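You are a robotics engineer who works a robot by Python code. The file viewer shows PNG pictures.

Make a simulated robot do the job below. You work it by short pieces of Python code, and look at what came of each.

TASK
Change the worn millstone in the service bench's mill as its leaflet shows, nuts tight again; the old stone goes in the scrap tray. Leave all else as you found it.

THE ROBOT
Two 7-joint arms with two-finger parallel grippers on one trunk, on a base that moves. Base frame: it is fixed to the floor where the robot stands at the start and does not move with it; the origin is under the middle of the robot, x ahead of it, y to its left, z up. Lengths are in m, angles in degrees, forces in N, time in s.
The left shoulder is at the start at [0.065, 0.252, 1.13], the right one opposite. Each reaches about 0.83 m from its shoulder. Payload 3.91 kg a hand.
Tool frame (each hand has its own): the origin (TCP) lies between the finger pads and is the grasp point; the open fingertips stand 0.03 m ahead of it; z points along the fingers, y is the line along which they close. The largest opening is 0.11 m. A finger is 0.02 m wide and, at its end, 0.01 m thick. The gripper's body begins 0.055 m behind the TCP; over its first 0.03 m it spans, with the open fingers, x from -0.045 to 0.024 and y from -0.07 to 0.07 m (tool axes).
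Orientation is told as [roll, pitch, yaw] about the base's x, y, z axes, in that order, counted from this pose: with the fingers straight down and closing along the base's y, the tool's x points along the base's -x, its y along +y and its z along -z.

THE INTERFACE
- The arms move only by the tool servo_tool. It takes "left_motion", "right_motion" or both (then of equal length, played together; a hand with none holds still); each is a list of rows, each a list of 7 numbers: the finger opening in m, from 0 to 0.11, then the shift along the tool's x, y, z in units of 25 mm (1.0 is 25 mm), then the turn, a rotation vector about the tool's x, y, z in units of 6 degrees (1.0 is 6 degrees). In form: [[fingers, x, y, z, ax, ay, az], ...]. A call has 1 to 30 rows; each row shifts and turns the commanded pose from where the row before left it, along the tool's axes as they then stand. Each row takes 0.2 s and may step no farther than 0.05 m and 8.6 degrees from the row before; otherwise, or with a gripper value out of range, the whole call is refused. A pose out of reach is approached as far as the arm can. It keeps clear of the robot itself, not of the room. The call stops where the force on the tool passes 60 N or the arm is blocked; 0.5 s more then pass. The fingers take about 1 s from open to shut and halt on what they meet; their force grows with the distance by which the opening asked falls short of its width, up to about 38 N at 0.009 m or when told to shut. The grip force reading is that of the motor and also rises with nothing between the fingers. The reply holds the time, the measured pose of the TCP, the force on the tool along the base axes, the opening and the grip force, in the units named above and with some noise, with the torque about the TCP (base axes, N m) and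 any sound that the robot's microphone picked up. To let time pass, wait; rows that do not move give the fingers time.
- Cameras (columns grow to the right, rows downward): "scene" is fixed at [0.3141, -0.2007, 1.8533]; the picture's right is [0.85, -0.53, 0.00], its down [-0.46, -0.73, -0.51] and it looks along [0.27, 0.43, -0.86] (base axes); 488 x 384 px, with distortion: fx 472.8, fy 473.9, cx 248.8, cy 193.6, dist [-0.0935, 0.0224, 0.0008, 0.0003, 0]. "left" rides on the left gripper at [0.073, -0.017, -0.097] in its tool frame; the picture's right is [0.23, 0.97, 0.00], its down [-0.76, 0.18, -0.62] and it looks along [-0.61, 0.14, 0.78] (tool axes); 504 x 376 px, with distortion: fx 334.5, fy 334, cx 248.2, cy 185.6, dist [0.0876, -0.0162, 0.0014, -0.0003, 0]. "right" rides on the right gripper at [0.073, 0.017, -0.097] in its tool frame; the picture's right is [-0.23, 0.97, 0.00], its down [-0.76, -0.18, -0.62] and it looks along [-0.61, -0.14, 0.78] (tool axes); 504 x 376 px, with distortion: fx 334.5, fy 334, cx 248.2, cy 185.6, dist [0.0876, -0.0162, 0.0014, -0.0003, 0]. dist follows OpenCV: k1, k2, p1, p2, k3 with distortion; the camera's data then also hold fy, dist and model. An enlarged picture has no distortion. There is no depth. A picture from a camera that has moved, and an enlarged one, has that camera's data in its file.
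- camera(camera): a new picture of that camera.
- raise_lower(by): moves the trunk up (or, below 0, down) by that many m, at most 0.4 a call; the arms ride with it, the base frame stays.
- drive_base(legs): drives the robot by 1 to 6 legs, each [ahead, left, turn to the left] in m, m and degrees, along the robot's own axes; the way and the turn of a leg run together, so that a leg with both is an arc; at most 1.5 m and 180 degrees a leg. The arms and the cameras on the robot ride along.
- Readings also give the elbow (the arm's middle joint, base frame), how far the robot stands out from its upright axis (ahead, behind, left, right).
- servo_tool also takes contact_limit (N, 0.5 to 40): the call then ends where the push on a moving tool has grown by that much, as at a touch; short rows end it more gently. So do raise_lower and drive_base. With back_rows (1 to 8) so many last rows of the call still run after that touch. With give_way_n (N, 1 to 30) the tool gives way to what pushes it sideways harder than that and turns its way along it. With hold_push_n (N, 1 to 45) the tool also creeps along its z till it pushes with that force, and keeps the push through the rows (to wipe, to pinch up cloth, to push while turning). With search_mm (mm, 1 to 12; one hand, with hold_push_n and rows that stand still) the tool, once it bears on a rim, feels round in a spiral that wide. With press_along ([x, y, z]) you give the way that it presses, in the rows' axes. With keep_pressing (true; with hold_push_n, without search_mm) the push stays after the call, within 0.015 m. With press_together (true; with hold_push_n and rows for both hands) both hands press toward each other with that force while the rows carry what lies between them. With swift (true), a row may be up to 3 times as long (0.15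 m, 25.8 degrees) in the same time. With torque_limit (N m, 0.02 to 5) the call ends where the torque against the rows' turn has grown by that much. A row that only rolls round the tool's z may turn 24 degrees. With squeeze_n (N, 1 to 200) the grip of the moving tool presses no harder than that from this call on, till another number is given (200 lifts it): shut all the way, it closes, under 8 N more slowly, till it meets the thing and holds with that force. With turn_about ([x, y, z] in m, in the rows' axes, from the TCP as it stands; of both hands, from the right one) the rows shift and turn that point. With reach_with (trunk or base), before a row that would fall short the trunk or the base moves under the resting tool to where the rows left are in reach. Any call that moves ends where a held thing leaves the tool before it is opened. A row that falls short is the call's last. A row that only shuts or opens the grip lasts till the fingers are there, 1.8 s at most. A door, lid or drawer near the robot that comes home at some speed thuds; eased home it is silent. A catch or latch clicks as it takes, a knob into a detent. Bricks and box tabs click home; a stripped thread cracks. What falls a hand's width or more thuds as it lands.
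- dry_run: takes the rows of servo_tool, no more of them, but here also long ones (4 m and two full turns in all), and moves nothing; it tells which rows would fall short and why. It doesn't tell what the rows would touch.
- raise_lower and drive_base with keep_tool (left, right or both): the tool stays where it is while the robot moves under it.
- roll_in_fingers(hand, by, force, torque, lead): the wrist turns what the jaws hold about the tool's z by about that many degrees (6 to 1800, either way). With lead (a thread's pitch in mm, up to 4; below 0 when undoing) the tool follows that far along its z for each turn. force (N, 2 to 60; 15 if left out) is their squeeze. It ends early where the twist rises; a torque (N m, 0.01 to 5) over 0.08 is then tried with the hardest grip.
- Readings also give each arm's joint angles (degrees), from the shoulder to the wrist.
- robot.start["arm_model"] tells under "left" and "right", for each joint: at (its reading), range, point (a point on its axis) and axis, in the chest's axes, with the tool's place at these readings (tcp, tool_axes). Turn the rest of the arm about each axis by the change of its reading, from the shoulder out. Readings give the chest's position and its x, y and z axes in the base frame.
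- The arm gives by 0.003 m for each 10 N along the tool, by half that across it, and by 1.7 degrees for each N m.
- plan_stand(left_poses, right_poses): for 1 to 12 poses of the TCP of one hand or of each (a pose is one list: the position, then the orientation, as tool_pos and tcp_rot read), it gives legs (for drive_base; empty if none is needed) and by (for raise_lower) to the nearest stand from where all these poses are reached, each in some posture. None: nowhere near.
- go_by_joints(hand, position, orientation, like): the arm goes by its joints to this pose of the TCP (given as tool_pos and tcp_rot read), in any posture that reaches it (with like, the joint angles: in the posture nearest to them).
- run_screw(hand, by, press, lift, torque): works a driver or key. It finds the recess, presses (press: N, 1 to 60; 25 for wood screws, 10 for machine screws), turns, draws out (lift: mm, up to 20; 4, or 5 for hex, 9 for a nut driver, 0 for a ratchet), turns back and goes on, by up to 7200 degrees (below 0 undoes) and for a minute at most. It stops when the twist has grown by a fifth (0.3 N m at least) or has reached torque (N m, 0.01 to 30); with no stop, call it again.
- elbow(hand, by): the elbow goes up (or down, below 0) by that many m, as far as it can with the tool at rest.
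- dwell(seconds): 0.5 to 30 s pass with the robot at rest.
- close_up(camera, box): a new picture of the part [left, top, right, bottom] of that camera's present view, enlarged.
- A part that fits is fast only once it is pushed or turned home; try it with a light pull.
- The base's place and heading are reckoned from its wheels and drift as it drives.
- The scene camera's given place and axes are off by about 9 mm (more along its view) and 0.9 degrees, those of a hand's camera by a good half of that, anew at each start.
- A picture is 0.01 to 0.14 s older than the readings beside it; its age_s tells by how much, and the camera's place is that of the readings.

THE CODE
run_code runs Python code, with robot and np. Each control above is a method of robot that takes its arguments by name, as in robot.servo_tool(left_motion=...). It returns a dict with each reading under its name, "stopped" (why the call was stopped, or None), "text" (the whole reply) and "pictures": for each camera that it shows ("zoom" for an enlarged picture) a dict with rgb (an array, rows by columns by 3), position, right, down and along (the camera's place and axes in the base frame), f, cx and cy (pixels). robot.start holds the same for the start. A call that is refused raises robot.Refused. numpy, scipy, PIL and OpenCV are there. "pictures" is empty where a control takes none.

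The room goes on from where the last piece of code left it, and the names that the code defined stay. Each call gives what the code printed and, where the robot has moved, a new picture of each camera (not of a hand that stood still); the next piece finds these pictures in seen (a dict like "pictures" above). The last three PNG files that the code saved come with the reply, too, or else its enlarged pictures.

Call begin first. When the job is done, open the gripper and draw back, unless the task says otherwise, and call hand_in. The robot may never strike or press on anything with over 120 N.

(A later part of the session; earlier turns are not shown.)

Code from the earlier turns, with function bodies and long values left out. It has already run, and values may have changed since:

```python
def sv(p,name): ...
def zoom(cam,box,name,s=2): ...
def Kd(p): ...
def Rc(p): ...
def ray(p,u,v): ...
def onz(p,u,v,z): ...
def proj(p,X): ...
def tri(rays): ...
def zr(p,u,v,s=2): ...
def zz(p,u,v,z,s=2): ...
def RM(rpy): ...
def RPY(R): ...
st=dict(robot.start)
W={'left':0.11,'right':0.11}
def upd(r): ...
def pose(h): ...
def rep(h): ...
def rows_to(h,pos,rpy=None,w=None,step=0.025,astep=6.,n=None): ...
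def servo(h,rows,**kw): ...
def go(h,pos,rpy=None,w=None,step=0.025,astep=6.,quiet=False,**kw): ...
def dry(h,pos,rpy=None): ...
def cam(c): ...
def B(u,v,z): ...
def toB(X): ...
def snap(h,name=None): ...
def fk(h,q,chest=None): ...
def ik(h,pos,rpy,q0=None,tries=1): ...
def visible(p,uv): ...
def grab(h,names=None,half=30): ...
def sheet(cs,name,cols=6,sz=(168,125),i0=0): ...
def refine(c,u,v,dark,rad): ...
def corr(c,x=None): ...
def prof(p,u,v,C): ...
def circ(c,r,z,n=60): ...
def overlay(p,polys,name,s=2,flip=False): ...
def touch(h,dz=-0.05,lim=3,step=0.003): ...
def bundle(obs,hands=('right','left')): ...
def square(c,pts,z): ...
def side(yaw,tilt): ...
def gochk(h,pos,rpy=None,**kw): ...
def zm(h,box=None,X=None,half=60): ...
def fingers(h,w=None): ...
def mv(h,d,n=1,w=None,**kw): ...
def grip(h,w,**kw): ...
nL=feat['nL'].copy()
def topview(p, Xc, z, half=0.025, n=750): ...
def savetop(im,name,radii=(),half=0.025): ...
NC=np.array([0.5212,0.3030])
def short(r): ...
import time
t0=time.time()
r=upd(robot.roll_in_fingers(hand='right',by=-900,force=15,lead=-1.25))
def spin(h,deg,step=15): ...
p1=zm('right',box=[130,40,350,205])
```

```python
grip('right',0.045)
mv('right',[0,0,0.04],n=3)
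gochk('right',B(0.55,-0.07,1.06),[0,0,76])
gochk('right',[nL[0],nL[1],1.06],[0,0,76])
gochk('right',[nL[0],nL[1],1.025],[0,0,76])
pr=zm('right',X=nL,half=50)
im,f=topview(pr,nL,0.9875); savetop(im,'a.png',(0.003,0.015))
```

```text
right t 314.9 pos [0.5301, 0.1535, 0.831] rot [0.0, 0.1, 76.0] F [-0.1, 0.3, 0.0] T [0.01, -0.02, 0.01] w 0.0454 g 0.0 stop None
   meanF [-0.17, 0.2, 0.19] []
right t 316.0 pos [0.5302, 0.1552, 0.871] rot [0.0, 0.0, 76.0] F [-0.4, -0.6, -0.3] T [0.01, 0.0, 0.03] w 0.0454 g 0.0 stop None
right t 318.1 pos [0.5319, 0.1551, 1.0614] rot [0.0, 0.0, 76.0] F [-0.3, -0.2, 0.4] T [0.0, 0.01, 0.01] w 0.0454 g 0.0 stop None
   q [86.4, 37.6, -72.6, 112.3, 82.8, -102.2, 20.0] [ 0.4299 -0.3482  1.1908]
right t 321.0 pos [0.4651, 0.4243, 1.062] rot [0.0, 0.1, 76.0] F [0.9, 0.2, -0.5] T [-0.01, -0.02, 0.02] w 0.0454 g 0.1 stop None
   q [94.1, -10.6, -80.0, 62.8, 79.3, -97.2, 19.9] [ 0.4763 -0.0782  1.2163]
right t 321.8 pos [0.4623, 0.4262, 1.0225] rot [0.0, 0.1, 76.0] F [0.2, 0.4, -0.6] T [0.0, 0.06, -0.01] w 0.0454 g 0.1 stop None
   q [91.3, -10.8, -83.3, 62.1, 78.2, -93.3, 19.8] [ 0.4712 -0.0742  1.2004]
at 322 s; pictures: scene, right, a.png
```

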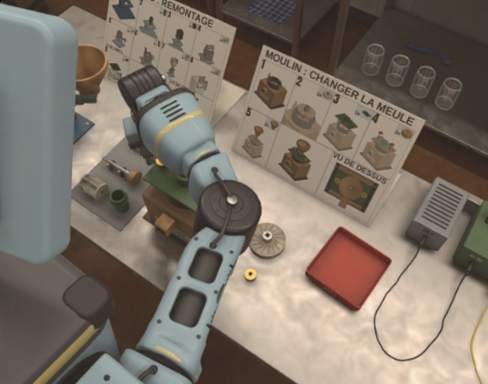

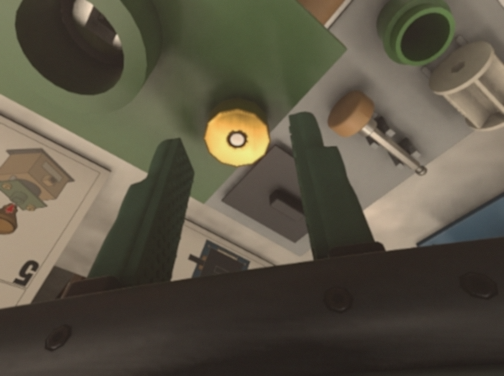

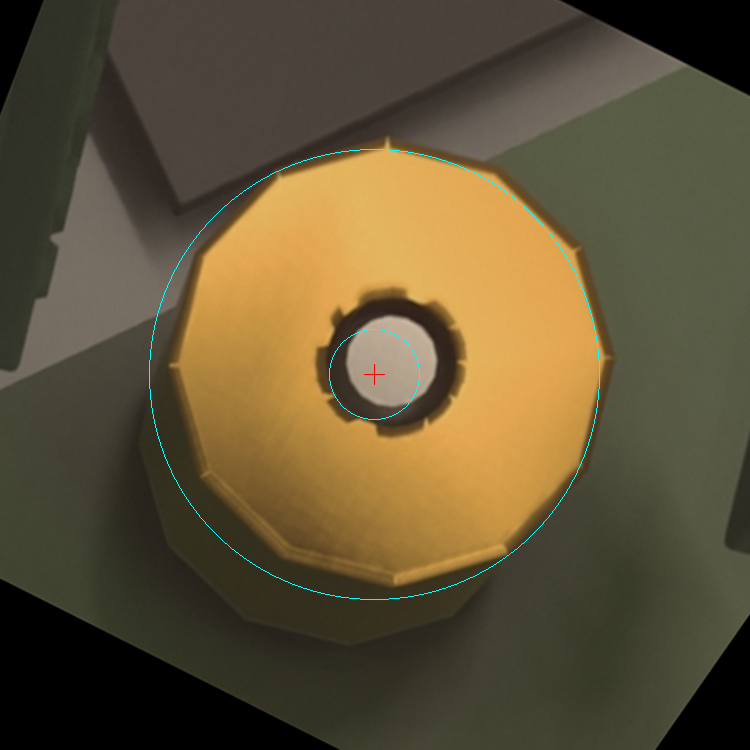

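```python
NL=np.array([nL[0]+0.0001,nL[1]+0.0006]); print(NL)
go('right',[NL[0],NL[1],1.012],[0,0,76],w=0.042,step=0.003,contact_limit=4)
r=touch('right',-0.012,lim=3,step=0.0015)
p,_=pose('right'); mv('right',[NL[0]-p[0],NL[1]-p[1],0.002])
grip('right',0.0,squeeze_n=15)
p0=zm('right',box=[170,95,310,200]); print(pose('right')[0]); overlay(p0,[],'a.png')
r=upd(robot.roll_in_fingers(hand='right',by=-360,force=25,torque=1.0,lead=-1.25)); short(r); rep('right')
W['right']=st['right_width'] if st['right_gripper_force']<3 else 0.0
p1=zm('right',box=[170,95,310,200]); overlay(p1,[],'b.png')
```

```text
[0.4626 0.4257]
right t 323.4 pos [0.4628, 0.4247, 1.0108] rot [0.0, 0.1, 76.0] F [-0.3, -0.7, 0.1] T [0.0, 0.02, 0.02] w 0.0421 g 0.1 stop None
right t 325.6 pos [0.4629, 0.4245, 1.0014] rot [-0.2, -0.3, 76.1] F [-0.4, -0.2, -0.5] T [-0.02, 0.02, 0.02] w 0.0421 g 0.1 stop stopped in row 8 (right hand): the force on the tool changed by as much as was asked; the commanded pose now lies on the row's line, as far along as the tool got
right t 326.0 pos [0.4617, 0.4259, 1.0047] rot [-0.2, -0.3, 76.0] F [0.4, 0.6, -0.1] T [0.0, 0.03, 0.0] w 0.0421 g 0.0 stop None
right t 327.6 pos [0.4625, 0.4259, 1.0045] rot [-0.1, -0.4, 75.9] F [2.9, 1.2, -0.6] T [-0.05, -0.15, 0.01] w 0.0294 g 14.7 stop None
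   meanF [1.54, 0.17, -0.01] []
[0.4625 0.4259 1.0045]
['t: 363.9', 'fingers rolled: -360.0', 'strokes: 4']
right t 363.9 pos [0.4634, 0.4252, 1.0052] rot [-0.5, -0.7, 75.8] F [-0.1, 0.1, 0.6] T [0.01, -0.05, 0.05] w 0.0454 g 0.0 stop None
at 364 s; pictures: scene, right, a.png, b.png
```

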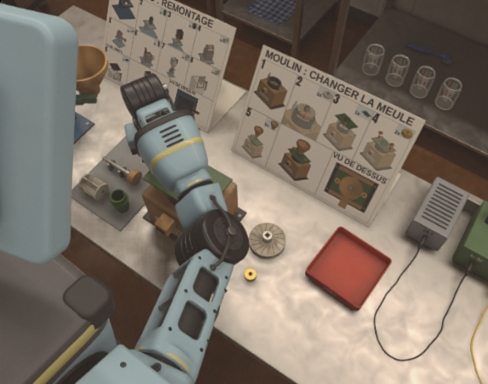

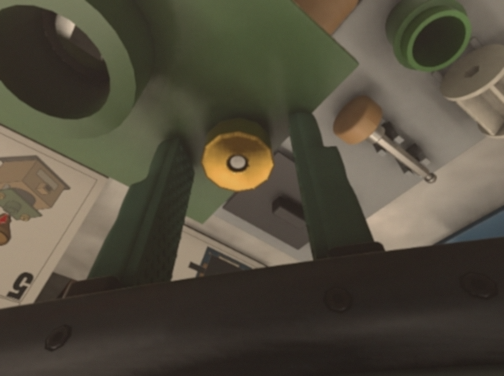

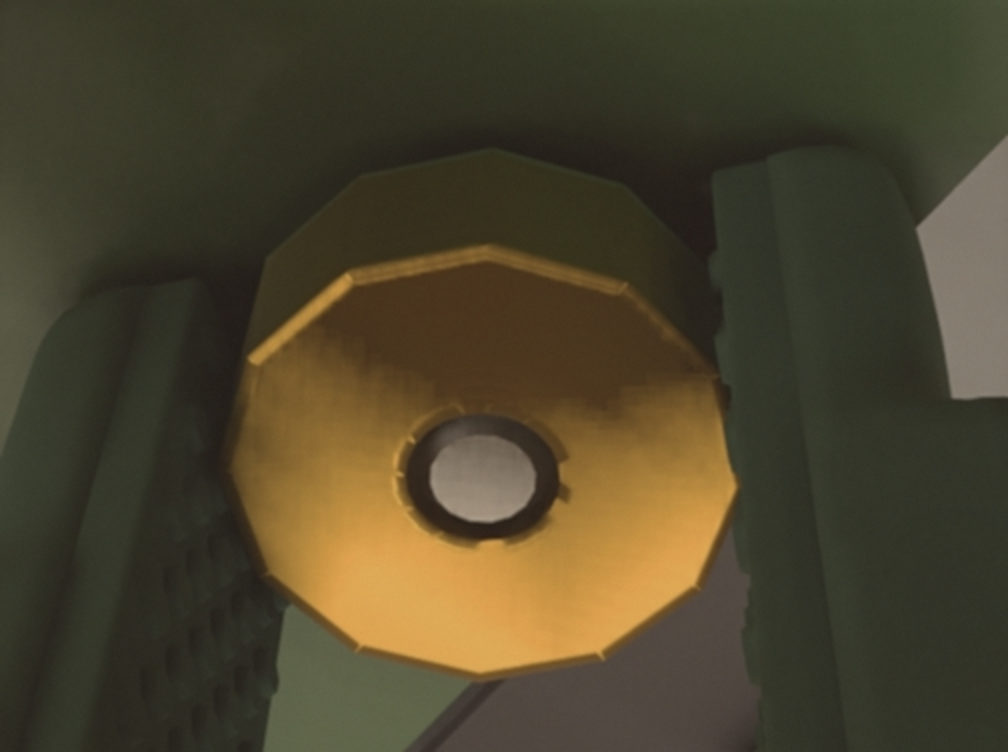

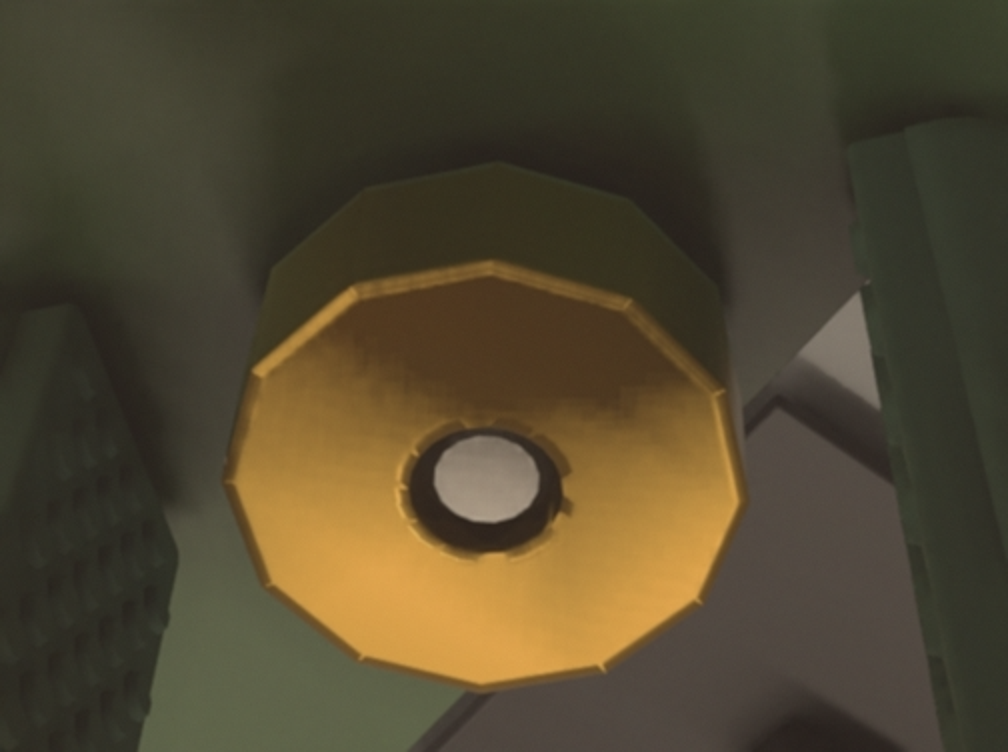

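```python
print(st['right_joint angles'],toB(st['right_elbow']))
for k in range(3):
    r=upd(robot.roll_in_fingers(hand='right',by=-900,force=15,lead=-1.25)); short(r); rep('right')
    W['right']=st['right_width'] if st['right_gripper_force']<3 else 0.0
    if r['stopped']: break
print(st['right_joint angles'],toB(st['right_elbow']))
p1=zm('right',box=[170,95,310,200]); overlay(p1,[],'b.png')
```

```text
[76.1, -14.2, -62.9, 63.0, 51.9, -105.1, 13.8] [ 0.4493 -0.0601  1.1328]
['t: 435.3', 'fingers rolled: -890.0', 'strokes: 6']
right t 435.3 pos [0.4631, 0.4256, 1.0075] rot [-0.2, 1.1, -137.0] F [1.0, 0.6, 0.3] T [0.01, 0.01, -0.02] w 0.0456 g 0.0 stop None
['t: 511.3', 'fingers rolled: -643.0', 'strokes: 6']
right t 511.3 pos [0.4623, 0.426, 1.0098] rot [-0.4, -0.8, 80.5] F [-0.1, 0.0, 0.2] T [0.0, -0.04, 0.01] w 0.0422 g 0.2 stop None
['t: 580.1', 'fingers rolled: -384.0', 'strokes: 7']
right t 580.1 pos [0.4625, 0.4239, 1.0117] rot [0.7, 0.0, -12.0] F [0.0, -0.7, 0.4] T [-0.02, -0.02, 0.0] w 0.0456 g 0.0 stop None
[81.2, -12.0, -70.1, 63.2, 61.8, -100.9, 104.6] [ 0.4573 -0.0716  1.1541]
at 581 s; pictures: scene, right, b.png
```

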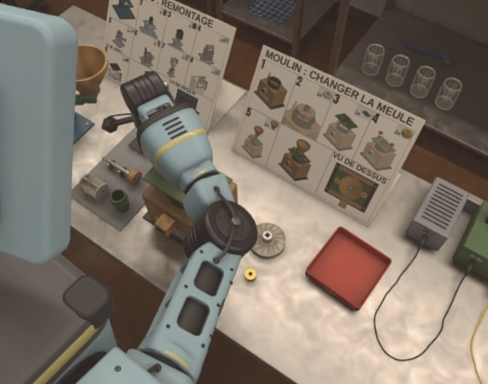

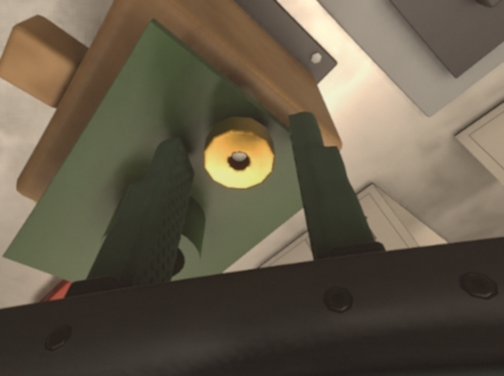

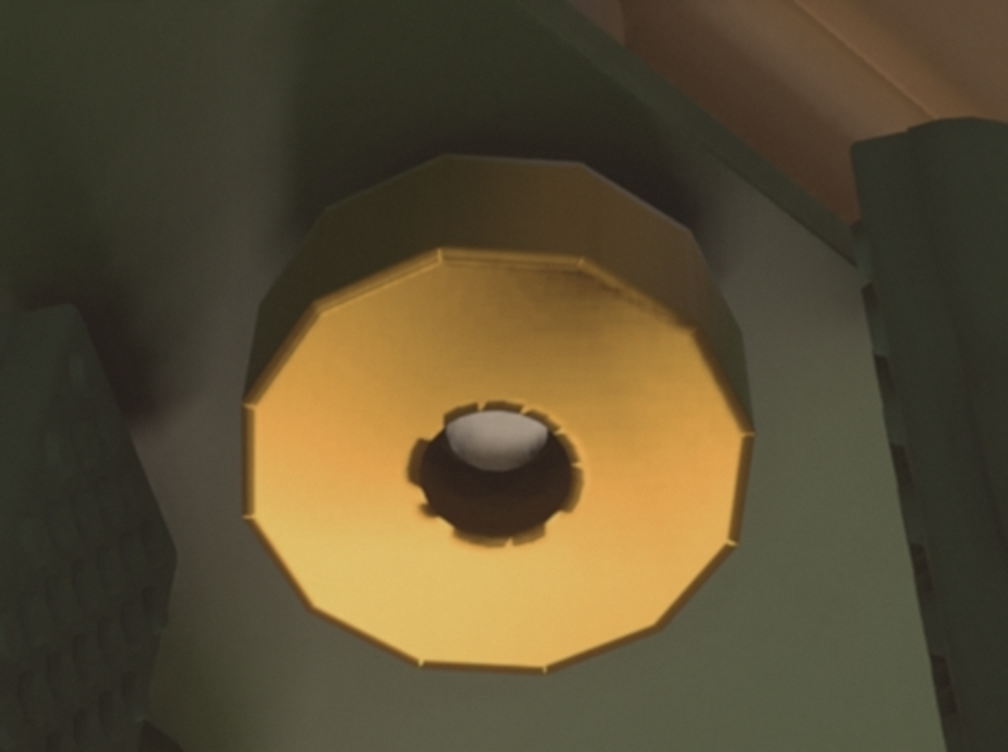

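```python
pr=zm('right',box=[170,95,310,200])
im,f=topview(pr,np.r_[NL,0],0.992); savetop(im,'a.png',(0.003,0.015)); print(pose('right')[0][:2]-NL)
pl=zm('left',X=nL,half=35); overlay(pl,[],'b.png')
```

```text
[-0.0001 -0.0017]
at 582 s; pictures: scene, a.png, b.png
```

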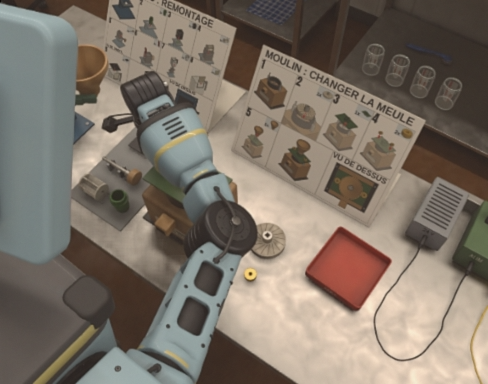

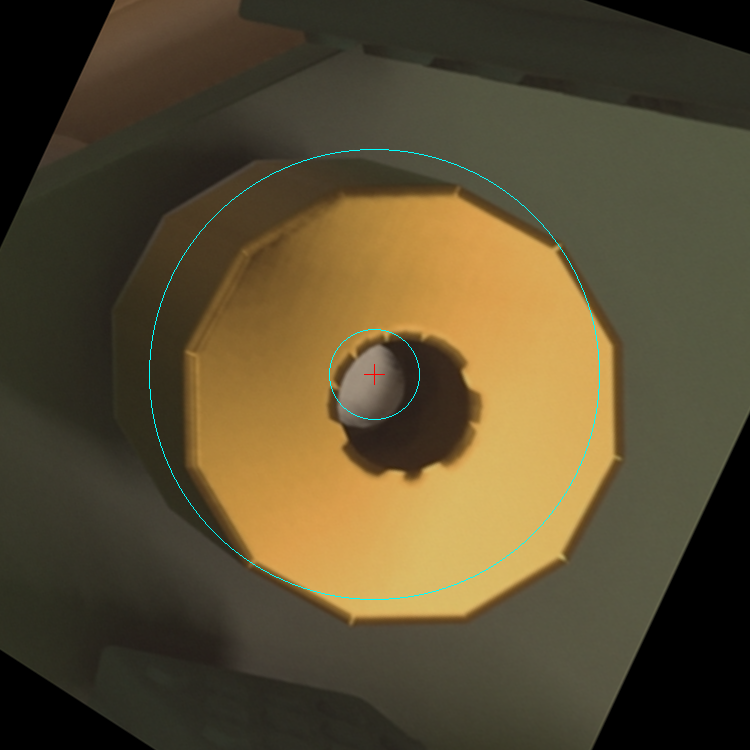

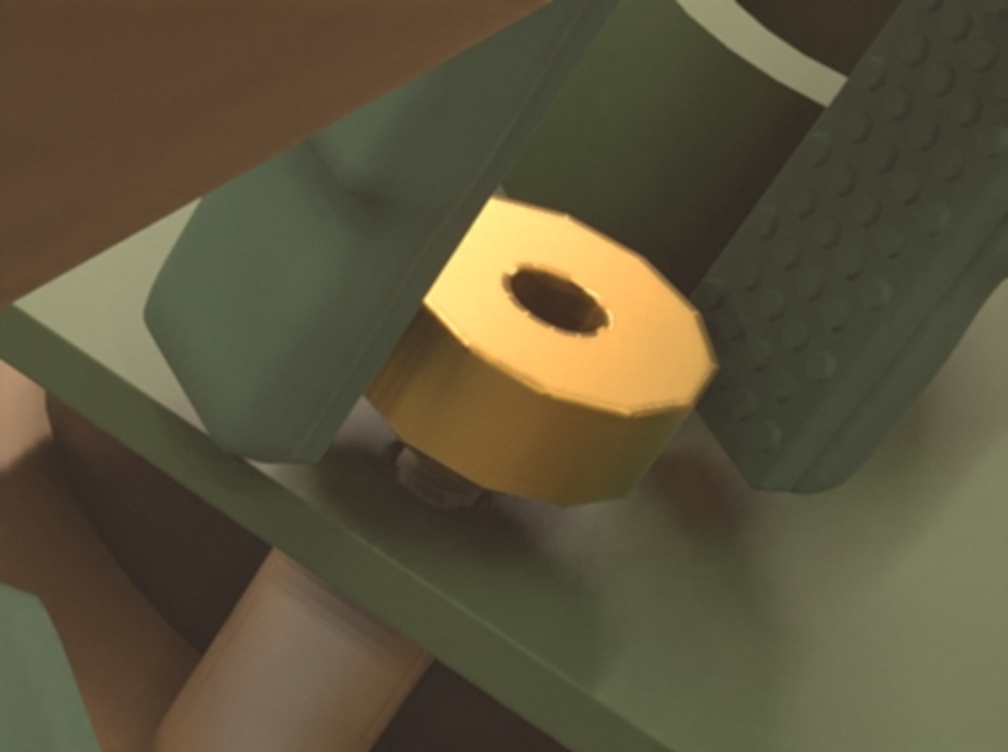

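```python
go('right',[NL[0],NL[1]-0.0008,1.011],[0,0,1.5],w=0.04)
grip('right',0.0,squeeze_n=15)
r=mv('right',[0,0,0.012],n=8,contact_limit=7); short(r)
pl=zm('left',X=nL,half=35); overlay(pl,[],'b.png')
```

```text
right t 582.9 pos [0.4635, 0.4249, 1.011] rot [0.2, -0.1, 2.1] F [0.0, 0.2, -0.3] T [-0.03, 0.01, 0.0] w 0.0404 g 0.1 stop None
right t 584.5 pos [0.4636, 0.4254, 1.0108] rot [0.2, -0.1, 2.1] F [0.1, -0.4, -0.6] T [-0.02, -0.03, -0.01] w 0.0282 g 13.7 stop None
   meanF [0.08, 0.16, 0.0] []
right t 585.8 pos [0.4635, 0.4246, 1.0122] rot [0.2, -0.2, 2.1] F [0.5, 1.3, 2.3] T [-0.01, 0.0, 0.03] w 0.0274 g 14.5 stop stopped in row 4 (right hand): the force on the tool changed by as much as was asked; the commanded pose now lies on the row's line, as far along as the tool got
['t: 585.8', "right joints allow a turn about the tool's z of: [80.0, -260.0]", "stopped in row 4 (right hand): the force on the tool changed by as much as was asked; the commanded pose now lies on the row's line, as far along as the tool got"]
at 586 s; pictures: scene, right, b.png
```

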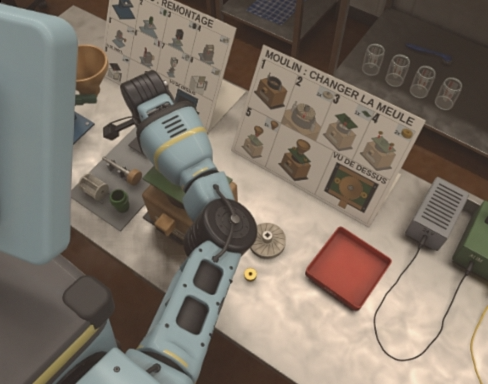

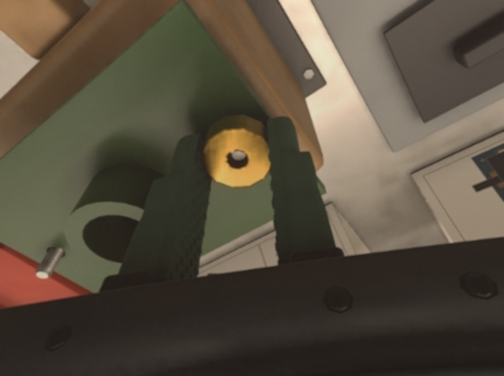

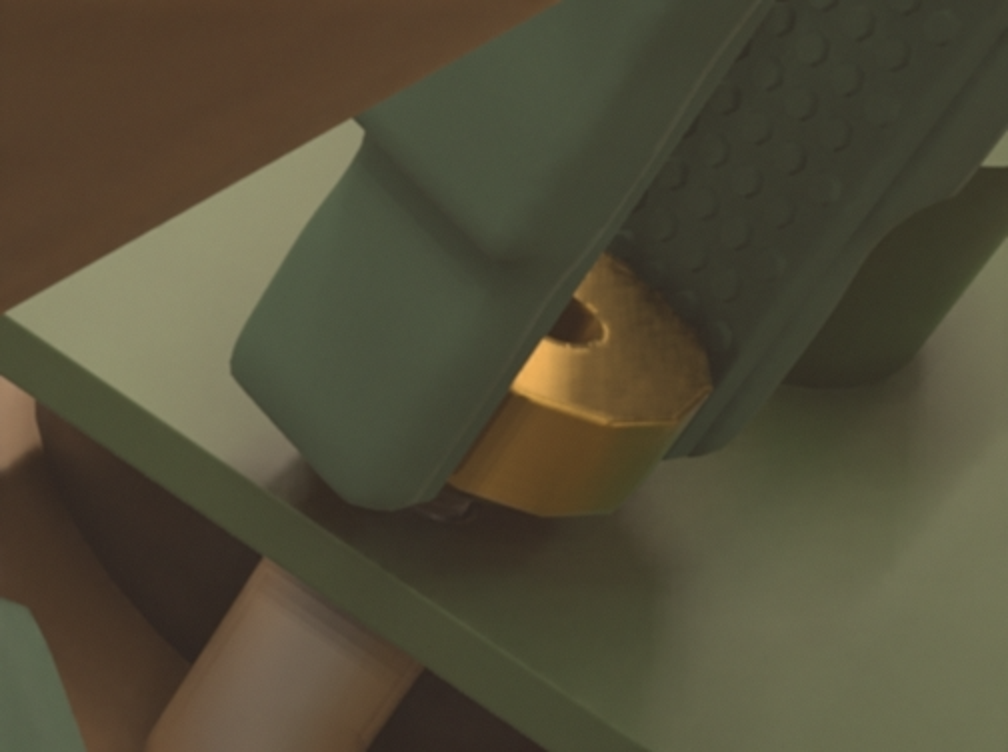

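```python
grip('right',0.04)
go('right',[NL[0]+0.0005,NL[1]-0.0005,1.009],[0,0,1.5],w=0.04)
grip('right',0.0,squeeze_n=20)
p0=zm('right',box=[170,95,310,200]); overlay(p0,[],'a.png')
mv('right',[0,0,0.001])
for k in range(4):
    r=servo('right',[[0.0,0,0,-0.0001/0.025,0,0,-10/6]]*6+[[0.0,0,0,0,0,0,0]]*2); rep('right'); short(r)
p1=zm('right',box=[170,95,310,200]); overlay(p1,[],'b.png')
```

```text
right t 587.3 pos [0.4635, 0.4246, 1.0103] rot [0.2, -0.2, 2.1] F [0.1, -0.6, -0.3] T [0.04, 0.02, 0.0] w 0.04 g 0.1 stop None
   meanF [0.07, 0.48, 0.81] []
right t 587.9 pos [0.463, 0.4255, 1.0095] rot [-0.2, -0.1, 1.0] F [0.0, -0.6, 0.4] T [0.0, 0.0, -0.02] w 0.04 g 0.0 stop None
right t 589.5 pos [0.4632, 0.4254, 1.0093] rot [-0.2, -0.1, 1.0] F [0.1, 0.2, 0.2] T [-0.04, -0.02, 0.0] w 0.0272 g 18.1 stop None
   meanF [-0.02, -0.06, 0.0] []
right t 590.7 pos [0.4623, 0.4256, 1.0109] rot [-0.3, -0.1, 1.0] F [1.4, 0.3, -1.6] T [-0.01, 0.01, -0.01] w 0.0272 g 18.0 stop None
right t 592.4 pos [0.4624, 0.4262, 1.0116] rot [-0.2, 0.2, 61.3] F [1.1, 0.0, -0.8] T [0.02, -0.04, -0.03] w 0.0272 g 18.7 stop None
['t: 592.4', "right joints allow a turn about the tool's z of: [140.0, -200.0]"]
right t 594.0 pos [0.4625, 0.4266, 1.0114] rot [0.1, 0.3, 121.1] F [-0.2, -0.5, -0.6] T [0.02, -0.02, 0.02] w 0.0272 g 18.1 stop None
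['t: 594.0', "right joints allow a turn about the tool's z of: [200.0, -140.0]"]
right t 595.7 pos [0.4632, 0.4262, 1.012] rot [0.4, -0.2, -178.9] F [0.0, -0.6, -0.5] T [-0.02, 0.02, 0.02] w 0.0272 g 18.7 stop None
['t: 595.7', "right joints allow a turn about the tool's z of: [260.0, -80.0]"]
right t 597.4 pos [0.4632, 0.4258, 1.0125] rot [0.2, -0.1, -118.7] F [0.3, -1.2, -1.6] T [-0.02, 0.01, 0.02] w 0.0272 g 18.1 stop None
['t: 597.4', "right joints allow a turn about the tool's z of: [320.0, -20.0]"]
at 598 s; pictures: scene, right, a.png, b.png
```

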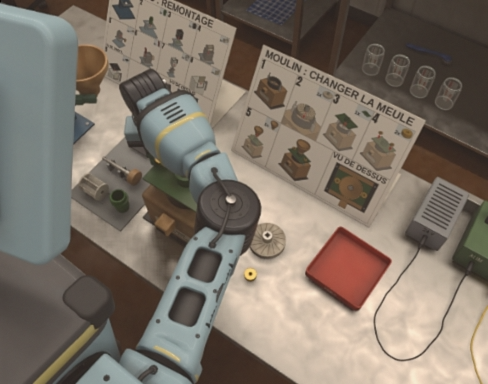

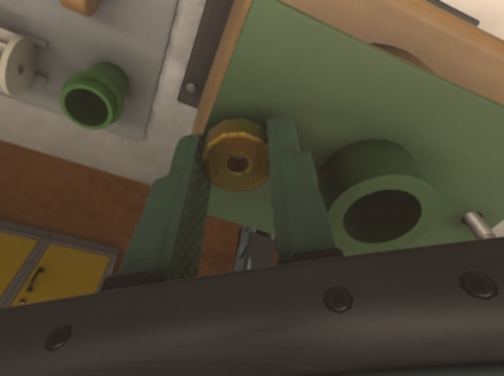

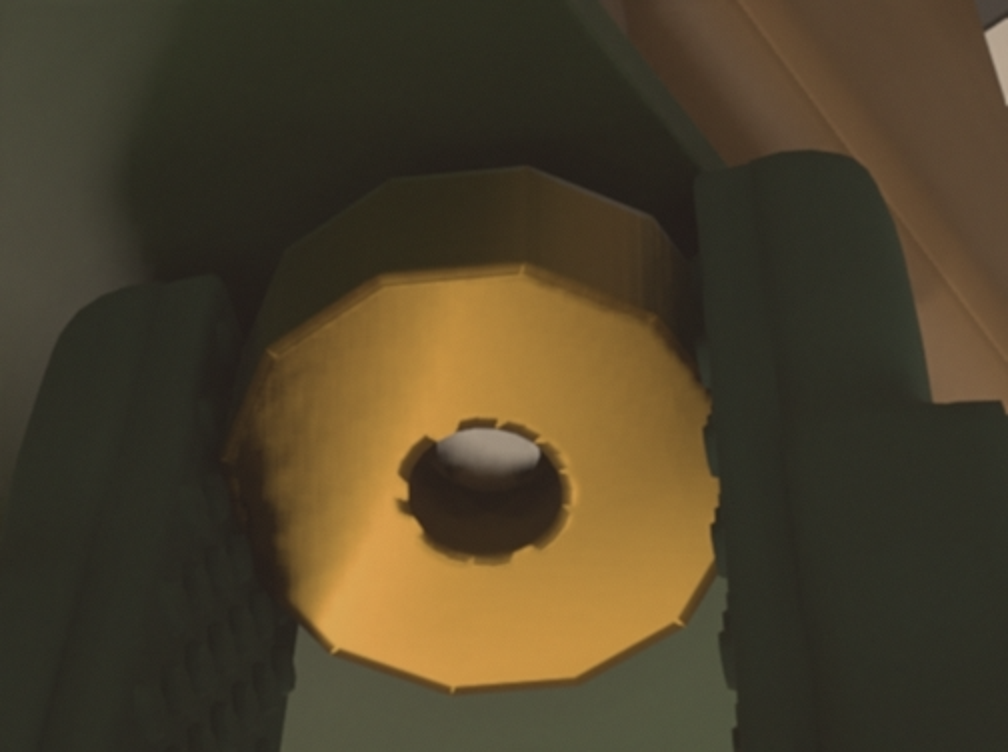

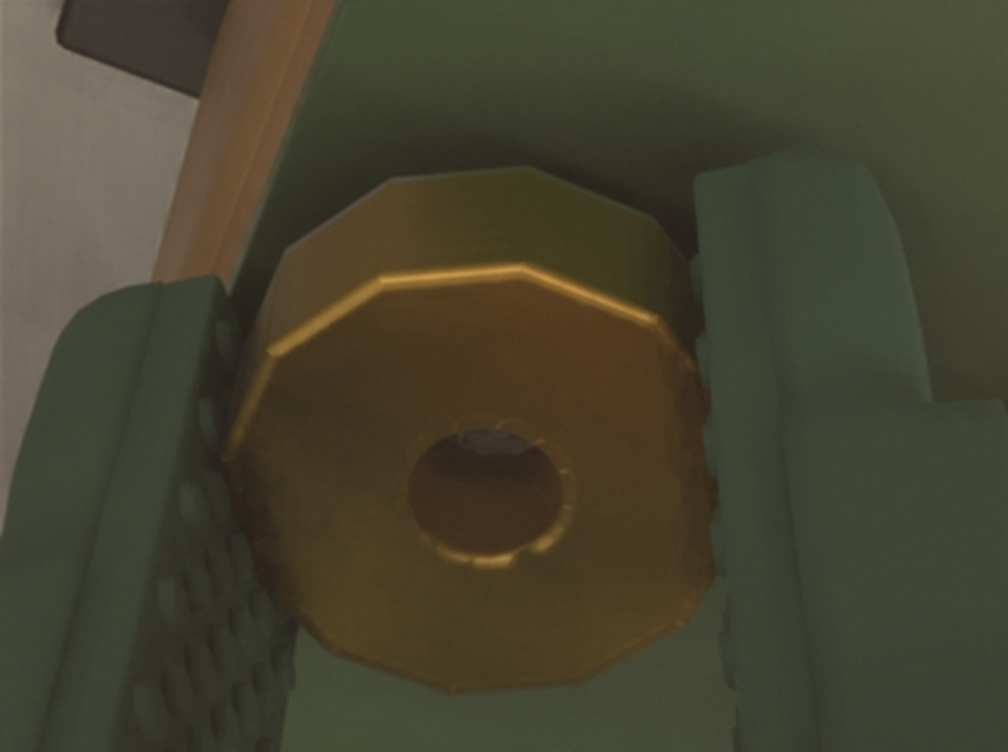

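```python
r=mv('right',[0,0,0.015],n=6,contact_limit=8)
assert not r['stopped']
mv('right',[0,0,0.025],n=2)
spin('right',-165)
p1=zm('right',box=[130,40,350,205]); overlay(p1,[],'a.png')
gochk('right',B(0.52,-0.07,1.05),[0,0,76])
gochk('right',B(0.475,-0.07,0.90),[0,0,76])
gochk('right',B(0.475,-0.07,0.845),[0,0,76])
touch('right',-0.02,lim=3,step=0.002)
PK2=pose('right')
```

```text
right t 599.6 pos [0.4622, 0.4276, 1.0281] rot [0.1, -0.1, -119.1] F [0.3, 0.5, 0.4] T [0.03, 0.01, -0.02] w 0.0272 g 18.3 stop None
right t 600.5 pos [0.4645, 0.4266, 1.0529] rot [0.0, -0.1, -119.1] F [-0.2, 0.7, -0.5] T [-0.02, 0.03, 0.01] w 0.0272 g 17.7 stop None
right t 603.2 pos [0.4622, 0.425, 1.0544] rot [0.1, 0.1, 76.4] F [0.1, 1.1, -0.5] T [-0.03, -0.01, -0.05] w 0.0272 g 18.0 stop None
right t 606.5 pos [0.5054, 0.1446, 1.0514] rot [-0.1, -0.1, 75.9] F [0.3, -0.1, -0.8] T [0.02, 0.01, 0.01] w 0.0272 g 17.9 stop None
   q [86.0, 39.6, -74.6, 118.6, 83.2, -100.4, 24.8] [ 0.4243 -0.3589  1.1894]
right t 608.3 pos [0.462, 0.1233, 0.8975] rot [-0.2, 0.0, 75.9] F [-0.3, 0.1, -1.2] T [-0.01, 0.0, 0.04] w 0.0272 g 17.8 stop None
   q [70.4, 41.5, -86.3, 120.7, 62.5, -87.5, 27.0] [ 0.3874 -0.3697  1.1132]
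right t 609.4 pos [0.4644, 0.125, 0.8439] rot [0.1, 0.1, 75.9] F [-0.5, -0.2, -1.1] T [0.05, 0.0, -0.01] w 0.0272 g 18.6 stop None
   q [65.7, 39.8, -88.8, 114.4, 57.0, -82.2, 24.4] [ 0.3796 -0.3591  1.0932]
right t 611.8 pos [0.465, 0.1272, 0.8313] rot [0.1, 0.1, 75.9] F [0.6, 0.8, -0.7] T [-0.01, 0.0, 0.0] w 0.0272 g 18.2 stop stopped in row 10 (right hand): the force on the tool changed by as much as was asked; the commanded pose now lies on the row's line, as far along as the tool got
at 612 s; pictures: scene, right, a.png
```

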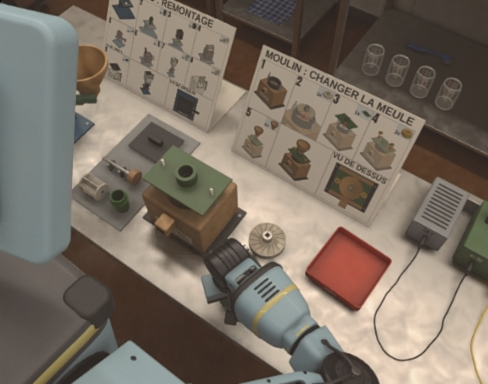

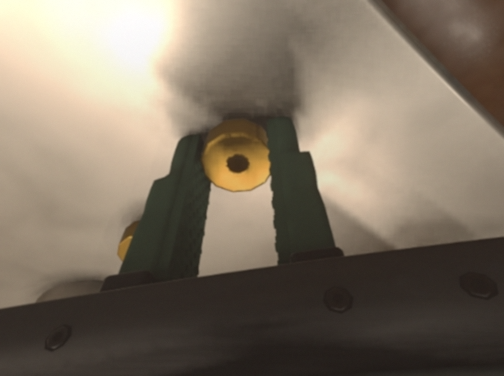

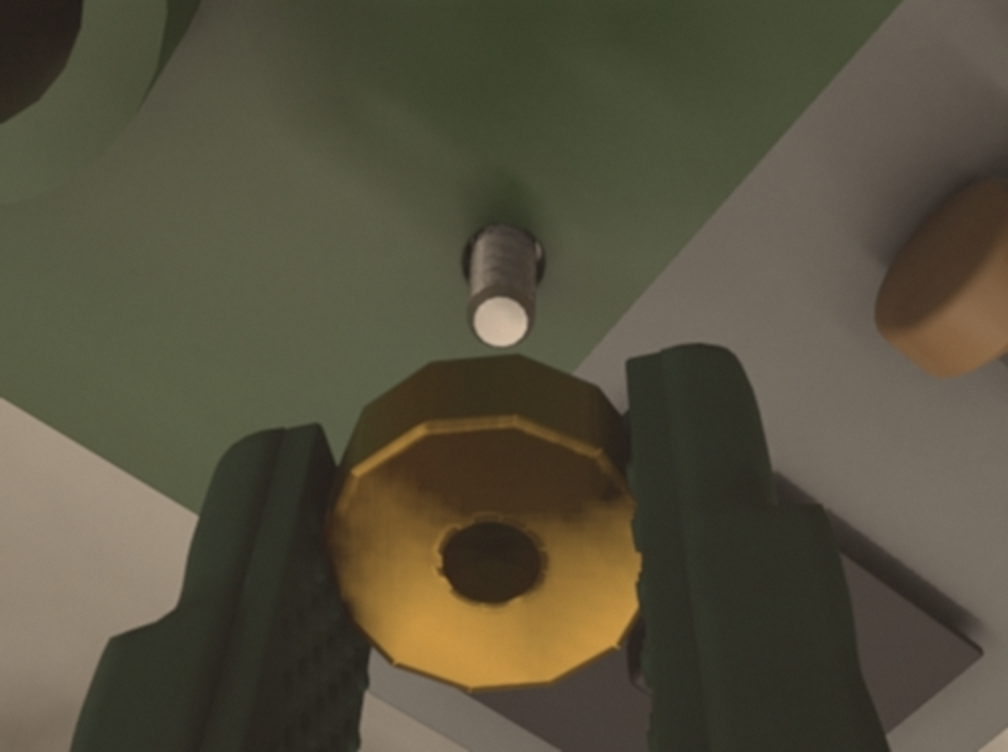

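```python
grip('right',0.045)
mv('right',[0,0,0.04],n=3)
gochk('right',B(0.52,-0.07,1.06),[0,0,50])
NR=np.array([0.5208,0.3022]); NL=np.array([0.4629,0.4255]); CC=(NR+NL)/2; d=NL-NR; YM=np.degrees(np.arctan2(-d[0],d[1])); print(CC,YM,np.linalg.norm(d))
gochk('right',[CC[0],CC[1],1.06],[0,0,YM],w=0.066)
gochk('right',[CC[0],CC[1],1.04],[0,0,YM],w=0.066)
p=corr(snap('right')); overlay(p,[circ(CC,0.024,1.0),circ(CC,0.016,1.0),np.r_[NR,0.9875],np.r_[NL,0.9875]],'a.png')
```

```text
right t 612.8 pos [0.465, 0.1272, 0.8313] rot [0.1, 0.1, 75.9] F [0.0, -0.2, -0.3] T [0.01, 0.02, -0.02] w 0.0454 g 0.1 stop None
   meanF [0.04, -0.25, -0.02] []
right t 613.7 pos [0.4648, 0.1257, 0.8723] rot [0.0, 0.0, 75.9] F [-0.7, 0.4, -0.1] T [0.01, -0.02, -0.01] w 0.0454 g 0.0 stop None
right t 615.8 pos [0.5049, 0.1444, 1.0597] rot [0.1, 0.4, 50.3] F [-0.2, -0.7, -1.0] T [0.05, 0.03, 0.0] w 0.0454 g 0.1 stop None
   q [86.8, 39.3, -74.1, 118.5, 84.4, -101.4, 50.6] [ 0.4259 -0.3553  1.1937]
[0.4919 0.3639] 25.154110356695284 0.13621784024128408
right t 618.1 pos [0.4928, 0.3652, 1.0601] rot [0.2, 0.4, 25.2] F [-1.2, -0.1, 0.2] T [0.01, 0.03, 0.02] w 0.0662 g 0.1 stop None
   q [91.3, 1.1, -77.0, 76.9, 78.3, -100.1, 72.4] [ 0.4848 -0.1437  1.2047]
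right t 618.7 pos [0.4926, 0.3634, 1.0418] rot [0.0, -0.5, 25.0] F [0.3, 0.6, 0.7] T [-0.03, -0.01, 0.0] w 0.0662 g 0.1 stop None
   q [90.0, 1.8, -79.2, 77.8, 77.1, -97.7, 72.7] [ 0.4845 -0.1533  1.1925]
at 619 s; pictures: scene, right, a.png
```

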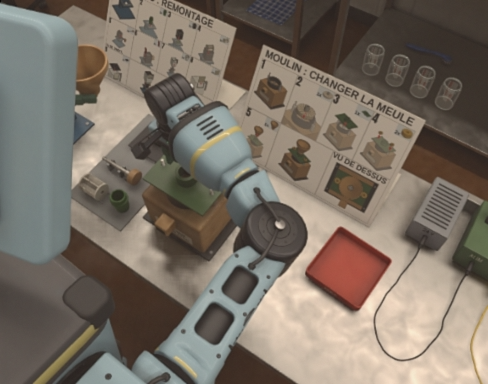

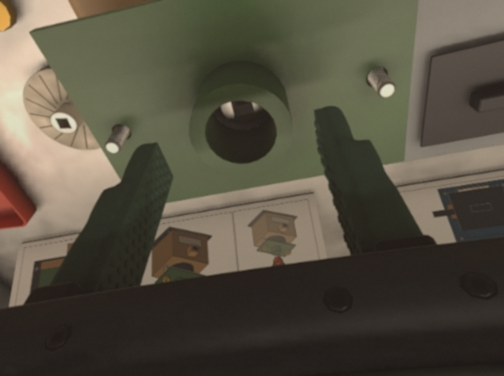

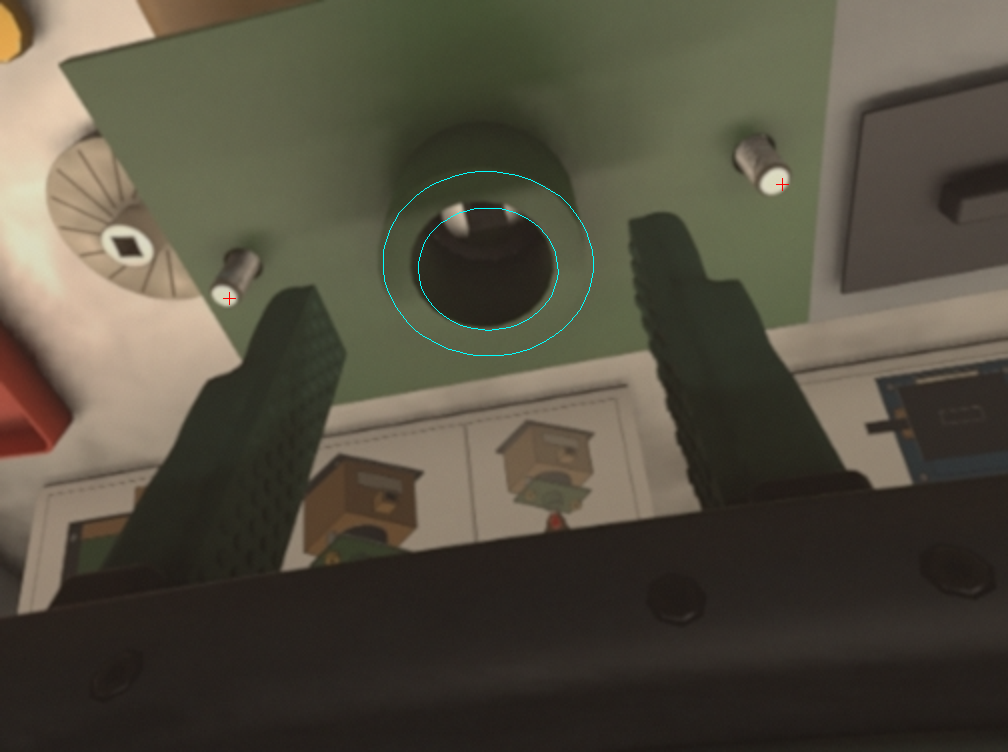

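```python
go('right',[CC[0],CC[1],1.012],[0,0,YM],step=0.008,contact_limit=4)
touch('right',-0.012,lim=3,step=0.0015)
p,_=pose('right'); mv('right',[CC[0]-p[0],CC[1]-p[1],0.0015])
grip('right',0.054)
grip('right',0.0,squeeze_n=35)
PL0=pose('right'); PLimg=snap('right','a.png')
r=mv('right',[0,0,0.02],n=10,contact_limit=20); short(r)
grip('right',0.0)
PLimg1=snap('right','b.png')
```

```text
right t 620.8 pos [0.4914, 0.3619, 1.0135] rot [0.1, -0.4, 25.1] F [-0.6, -0.7, 0.6] T [0.02, -0.02, -0.01] w 0.0662 g 0.1 stop None
right t 623.0 pos [0.4927, 0.3638, 1.003] rot [-0.2, 0.0, 25.1] F [0.1, -0.2, 0.7] T [0.0, 0.0, -0.01] w 0.0662 g 0.0 stop stopped in row 8 (right hand): the force on the tool changed by as much as was asked; the commanded pose now lies on the row's line, as far along as the tool got
right t 623.7 pos [0.4906, 0.3634, 1.0047] rot [-0.3, 0.0, 25.1] F [0.5, -0.1, 0.3] T [0.02, 0.03, 0.01] w 0.0662 g 0.1 stop None
right t 625.3 pos [0.4907, 0.3635, 1.0048] rot [-0.3, 0.0, 25.1] F [0.3, 0.1, -0.1] T [0.0, 0.02, 0.0] w 0.054 g 0.2 stop None
   meanF [-0.27, 0.06, 0.26] []
right t 626.3 pos [0.4908, 0.3632, 1.0048] rot [-0.2, 0.0, 25.1] F [0.4, 0.1, -0.5] T [0.01, -0.01, 0.0] w 0.0477 g 38.6 stop None
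   meanF [0.08, -0.4, 0.31] []
right t 629.1 pos [0.4916, 0.3624, 1.0255] rot [-0.3, 0.0, 25.1] F [0.0, 0.2, -5.7] T [-0.03, 0.02, 0.01] w 0.0477 g 37.8 stop None
['t: 629.1', "right joints allow a turn about the tool's z of: [110.0, -240.0]"]
right t 629.8 pos [0.4915, 0.3625, 1.0251] rot [-0.3, 0.0, 25.1] F [0.1, -0.3, -4.6] T [-0.01, 0.03, -0.01] w 0.0477 g 37.4 stop None
   meanF [-0.04, -0.21, -5.67] []
at 630 s; pictures: scene, right, a.png, b.png
```

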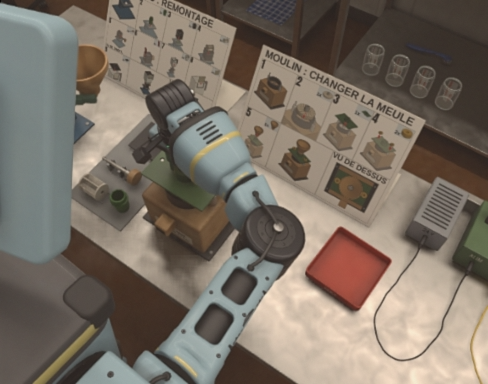

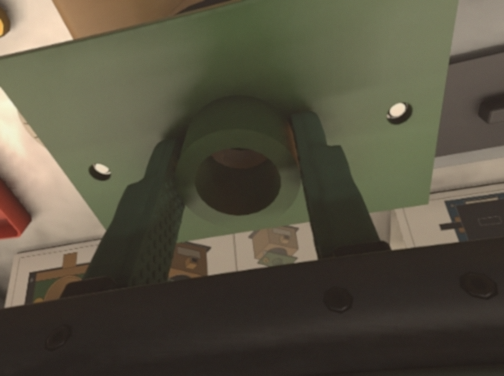

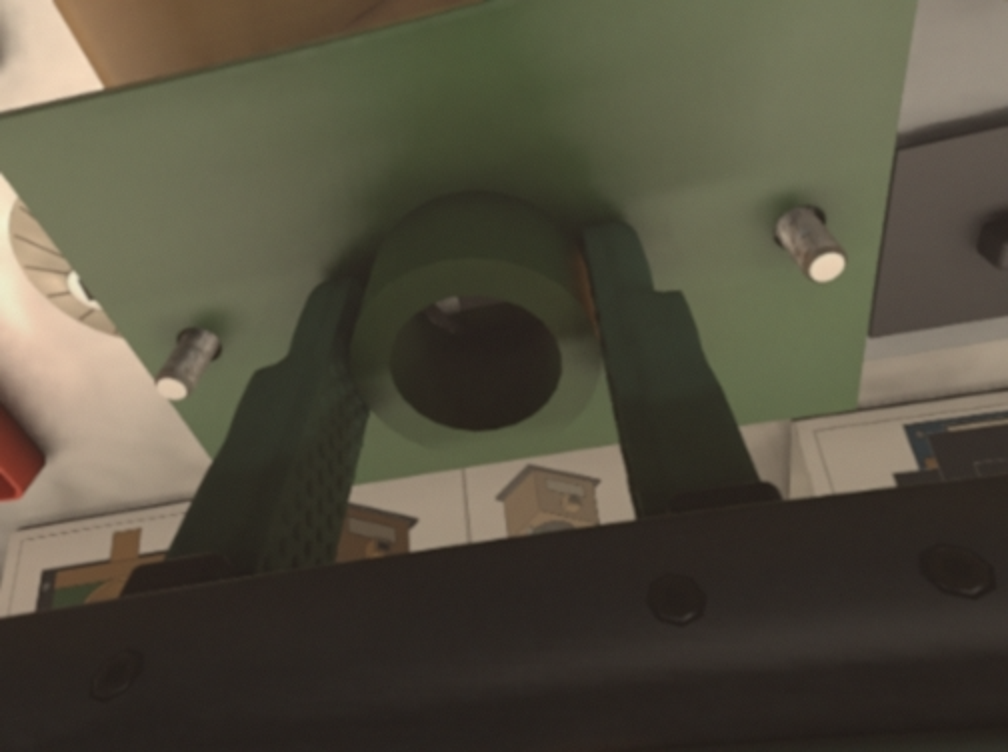

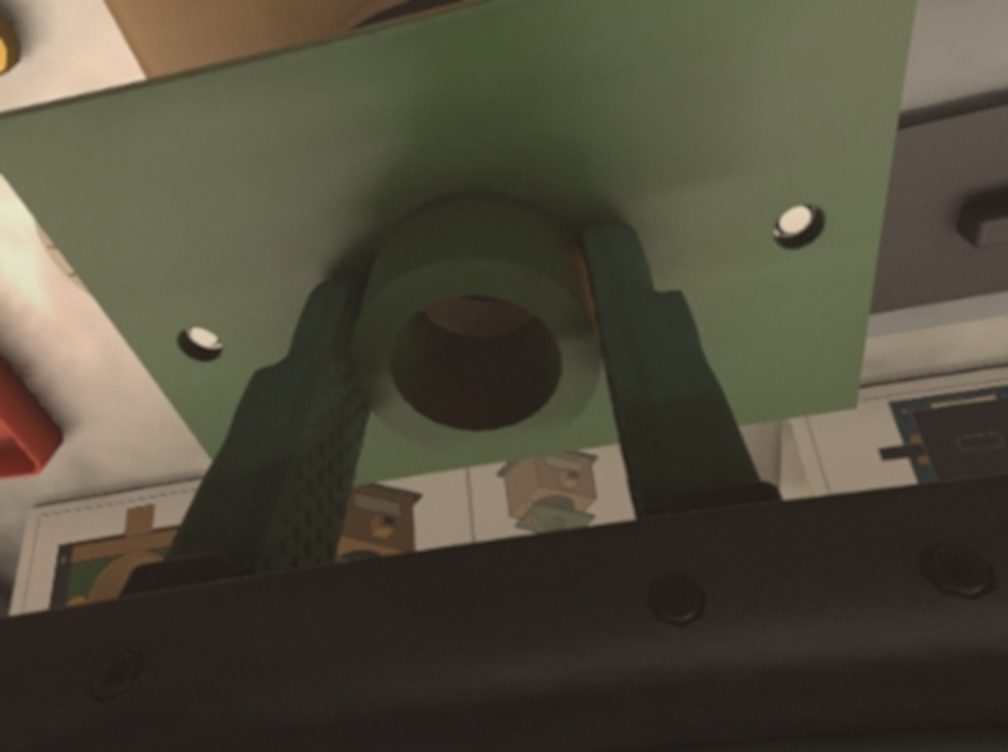

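```python
r=mv('right',[0,0,0.015],n=6,contact_limit=10)
PL1=pose('right'); PLimg2=snap('right','a.png')
r=mv('right',[0,0,0.035],n=5)
pl=zm('left',box=[320,60,503,220]); overlay(pl,[],'b.png')
```

```text
right t 631.8 pos [0.4915, 0.3635, 1.0394] rot [-0.3, 0.0, 25.1] F [0.1, -0.5, -5.8] T [0.0, -0.01, 0.05] w 0.0477 g 37.4 stop None
right t 633.7 pos [0.4911, 0.3625, 1.0746] rot [-0.3, 0.0, 25.1] F [-0.2, -0.3, -5.0] T [-0.04, -0.01, 0.01] w 0.0477 g 38.0 stop None
at 634 s; pictures: scene, right, a.png, b.png
```

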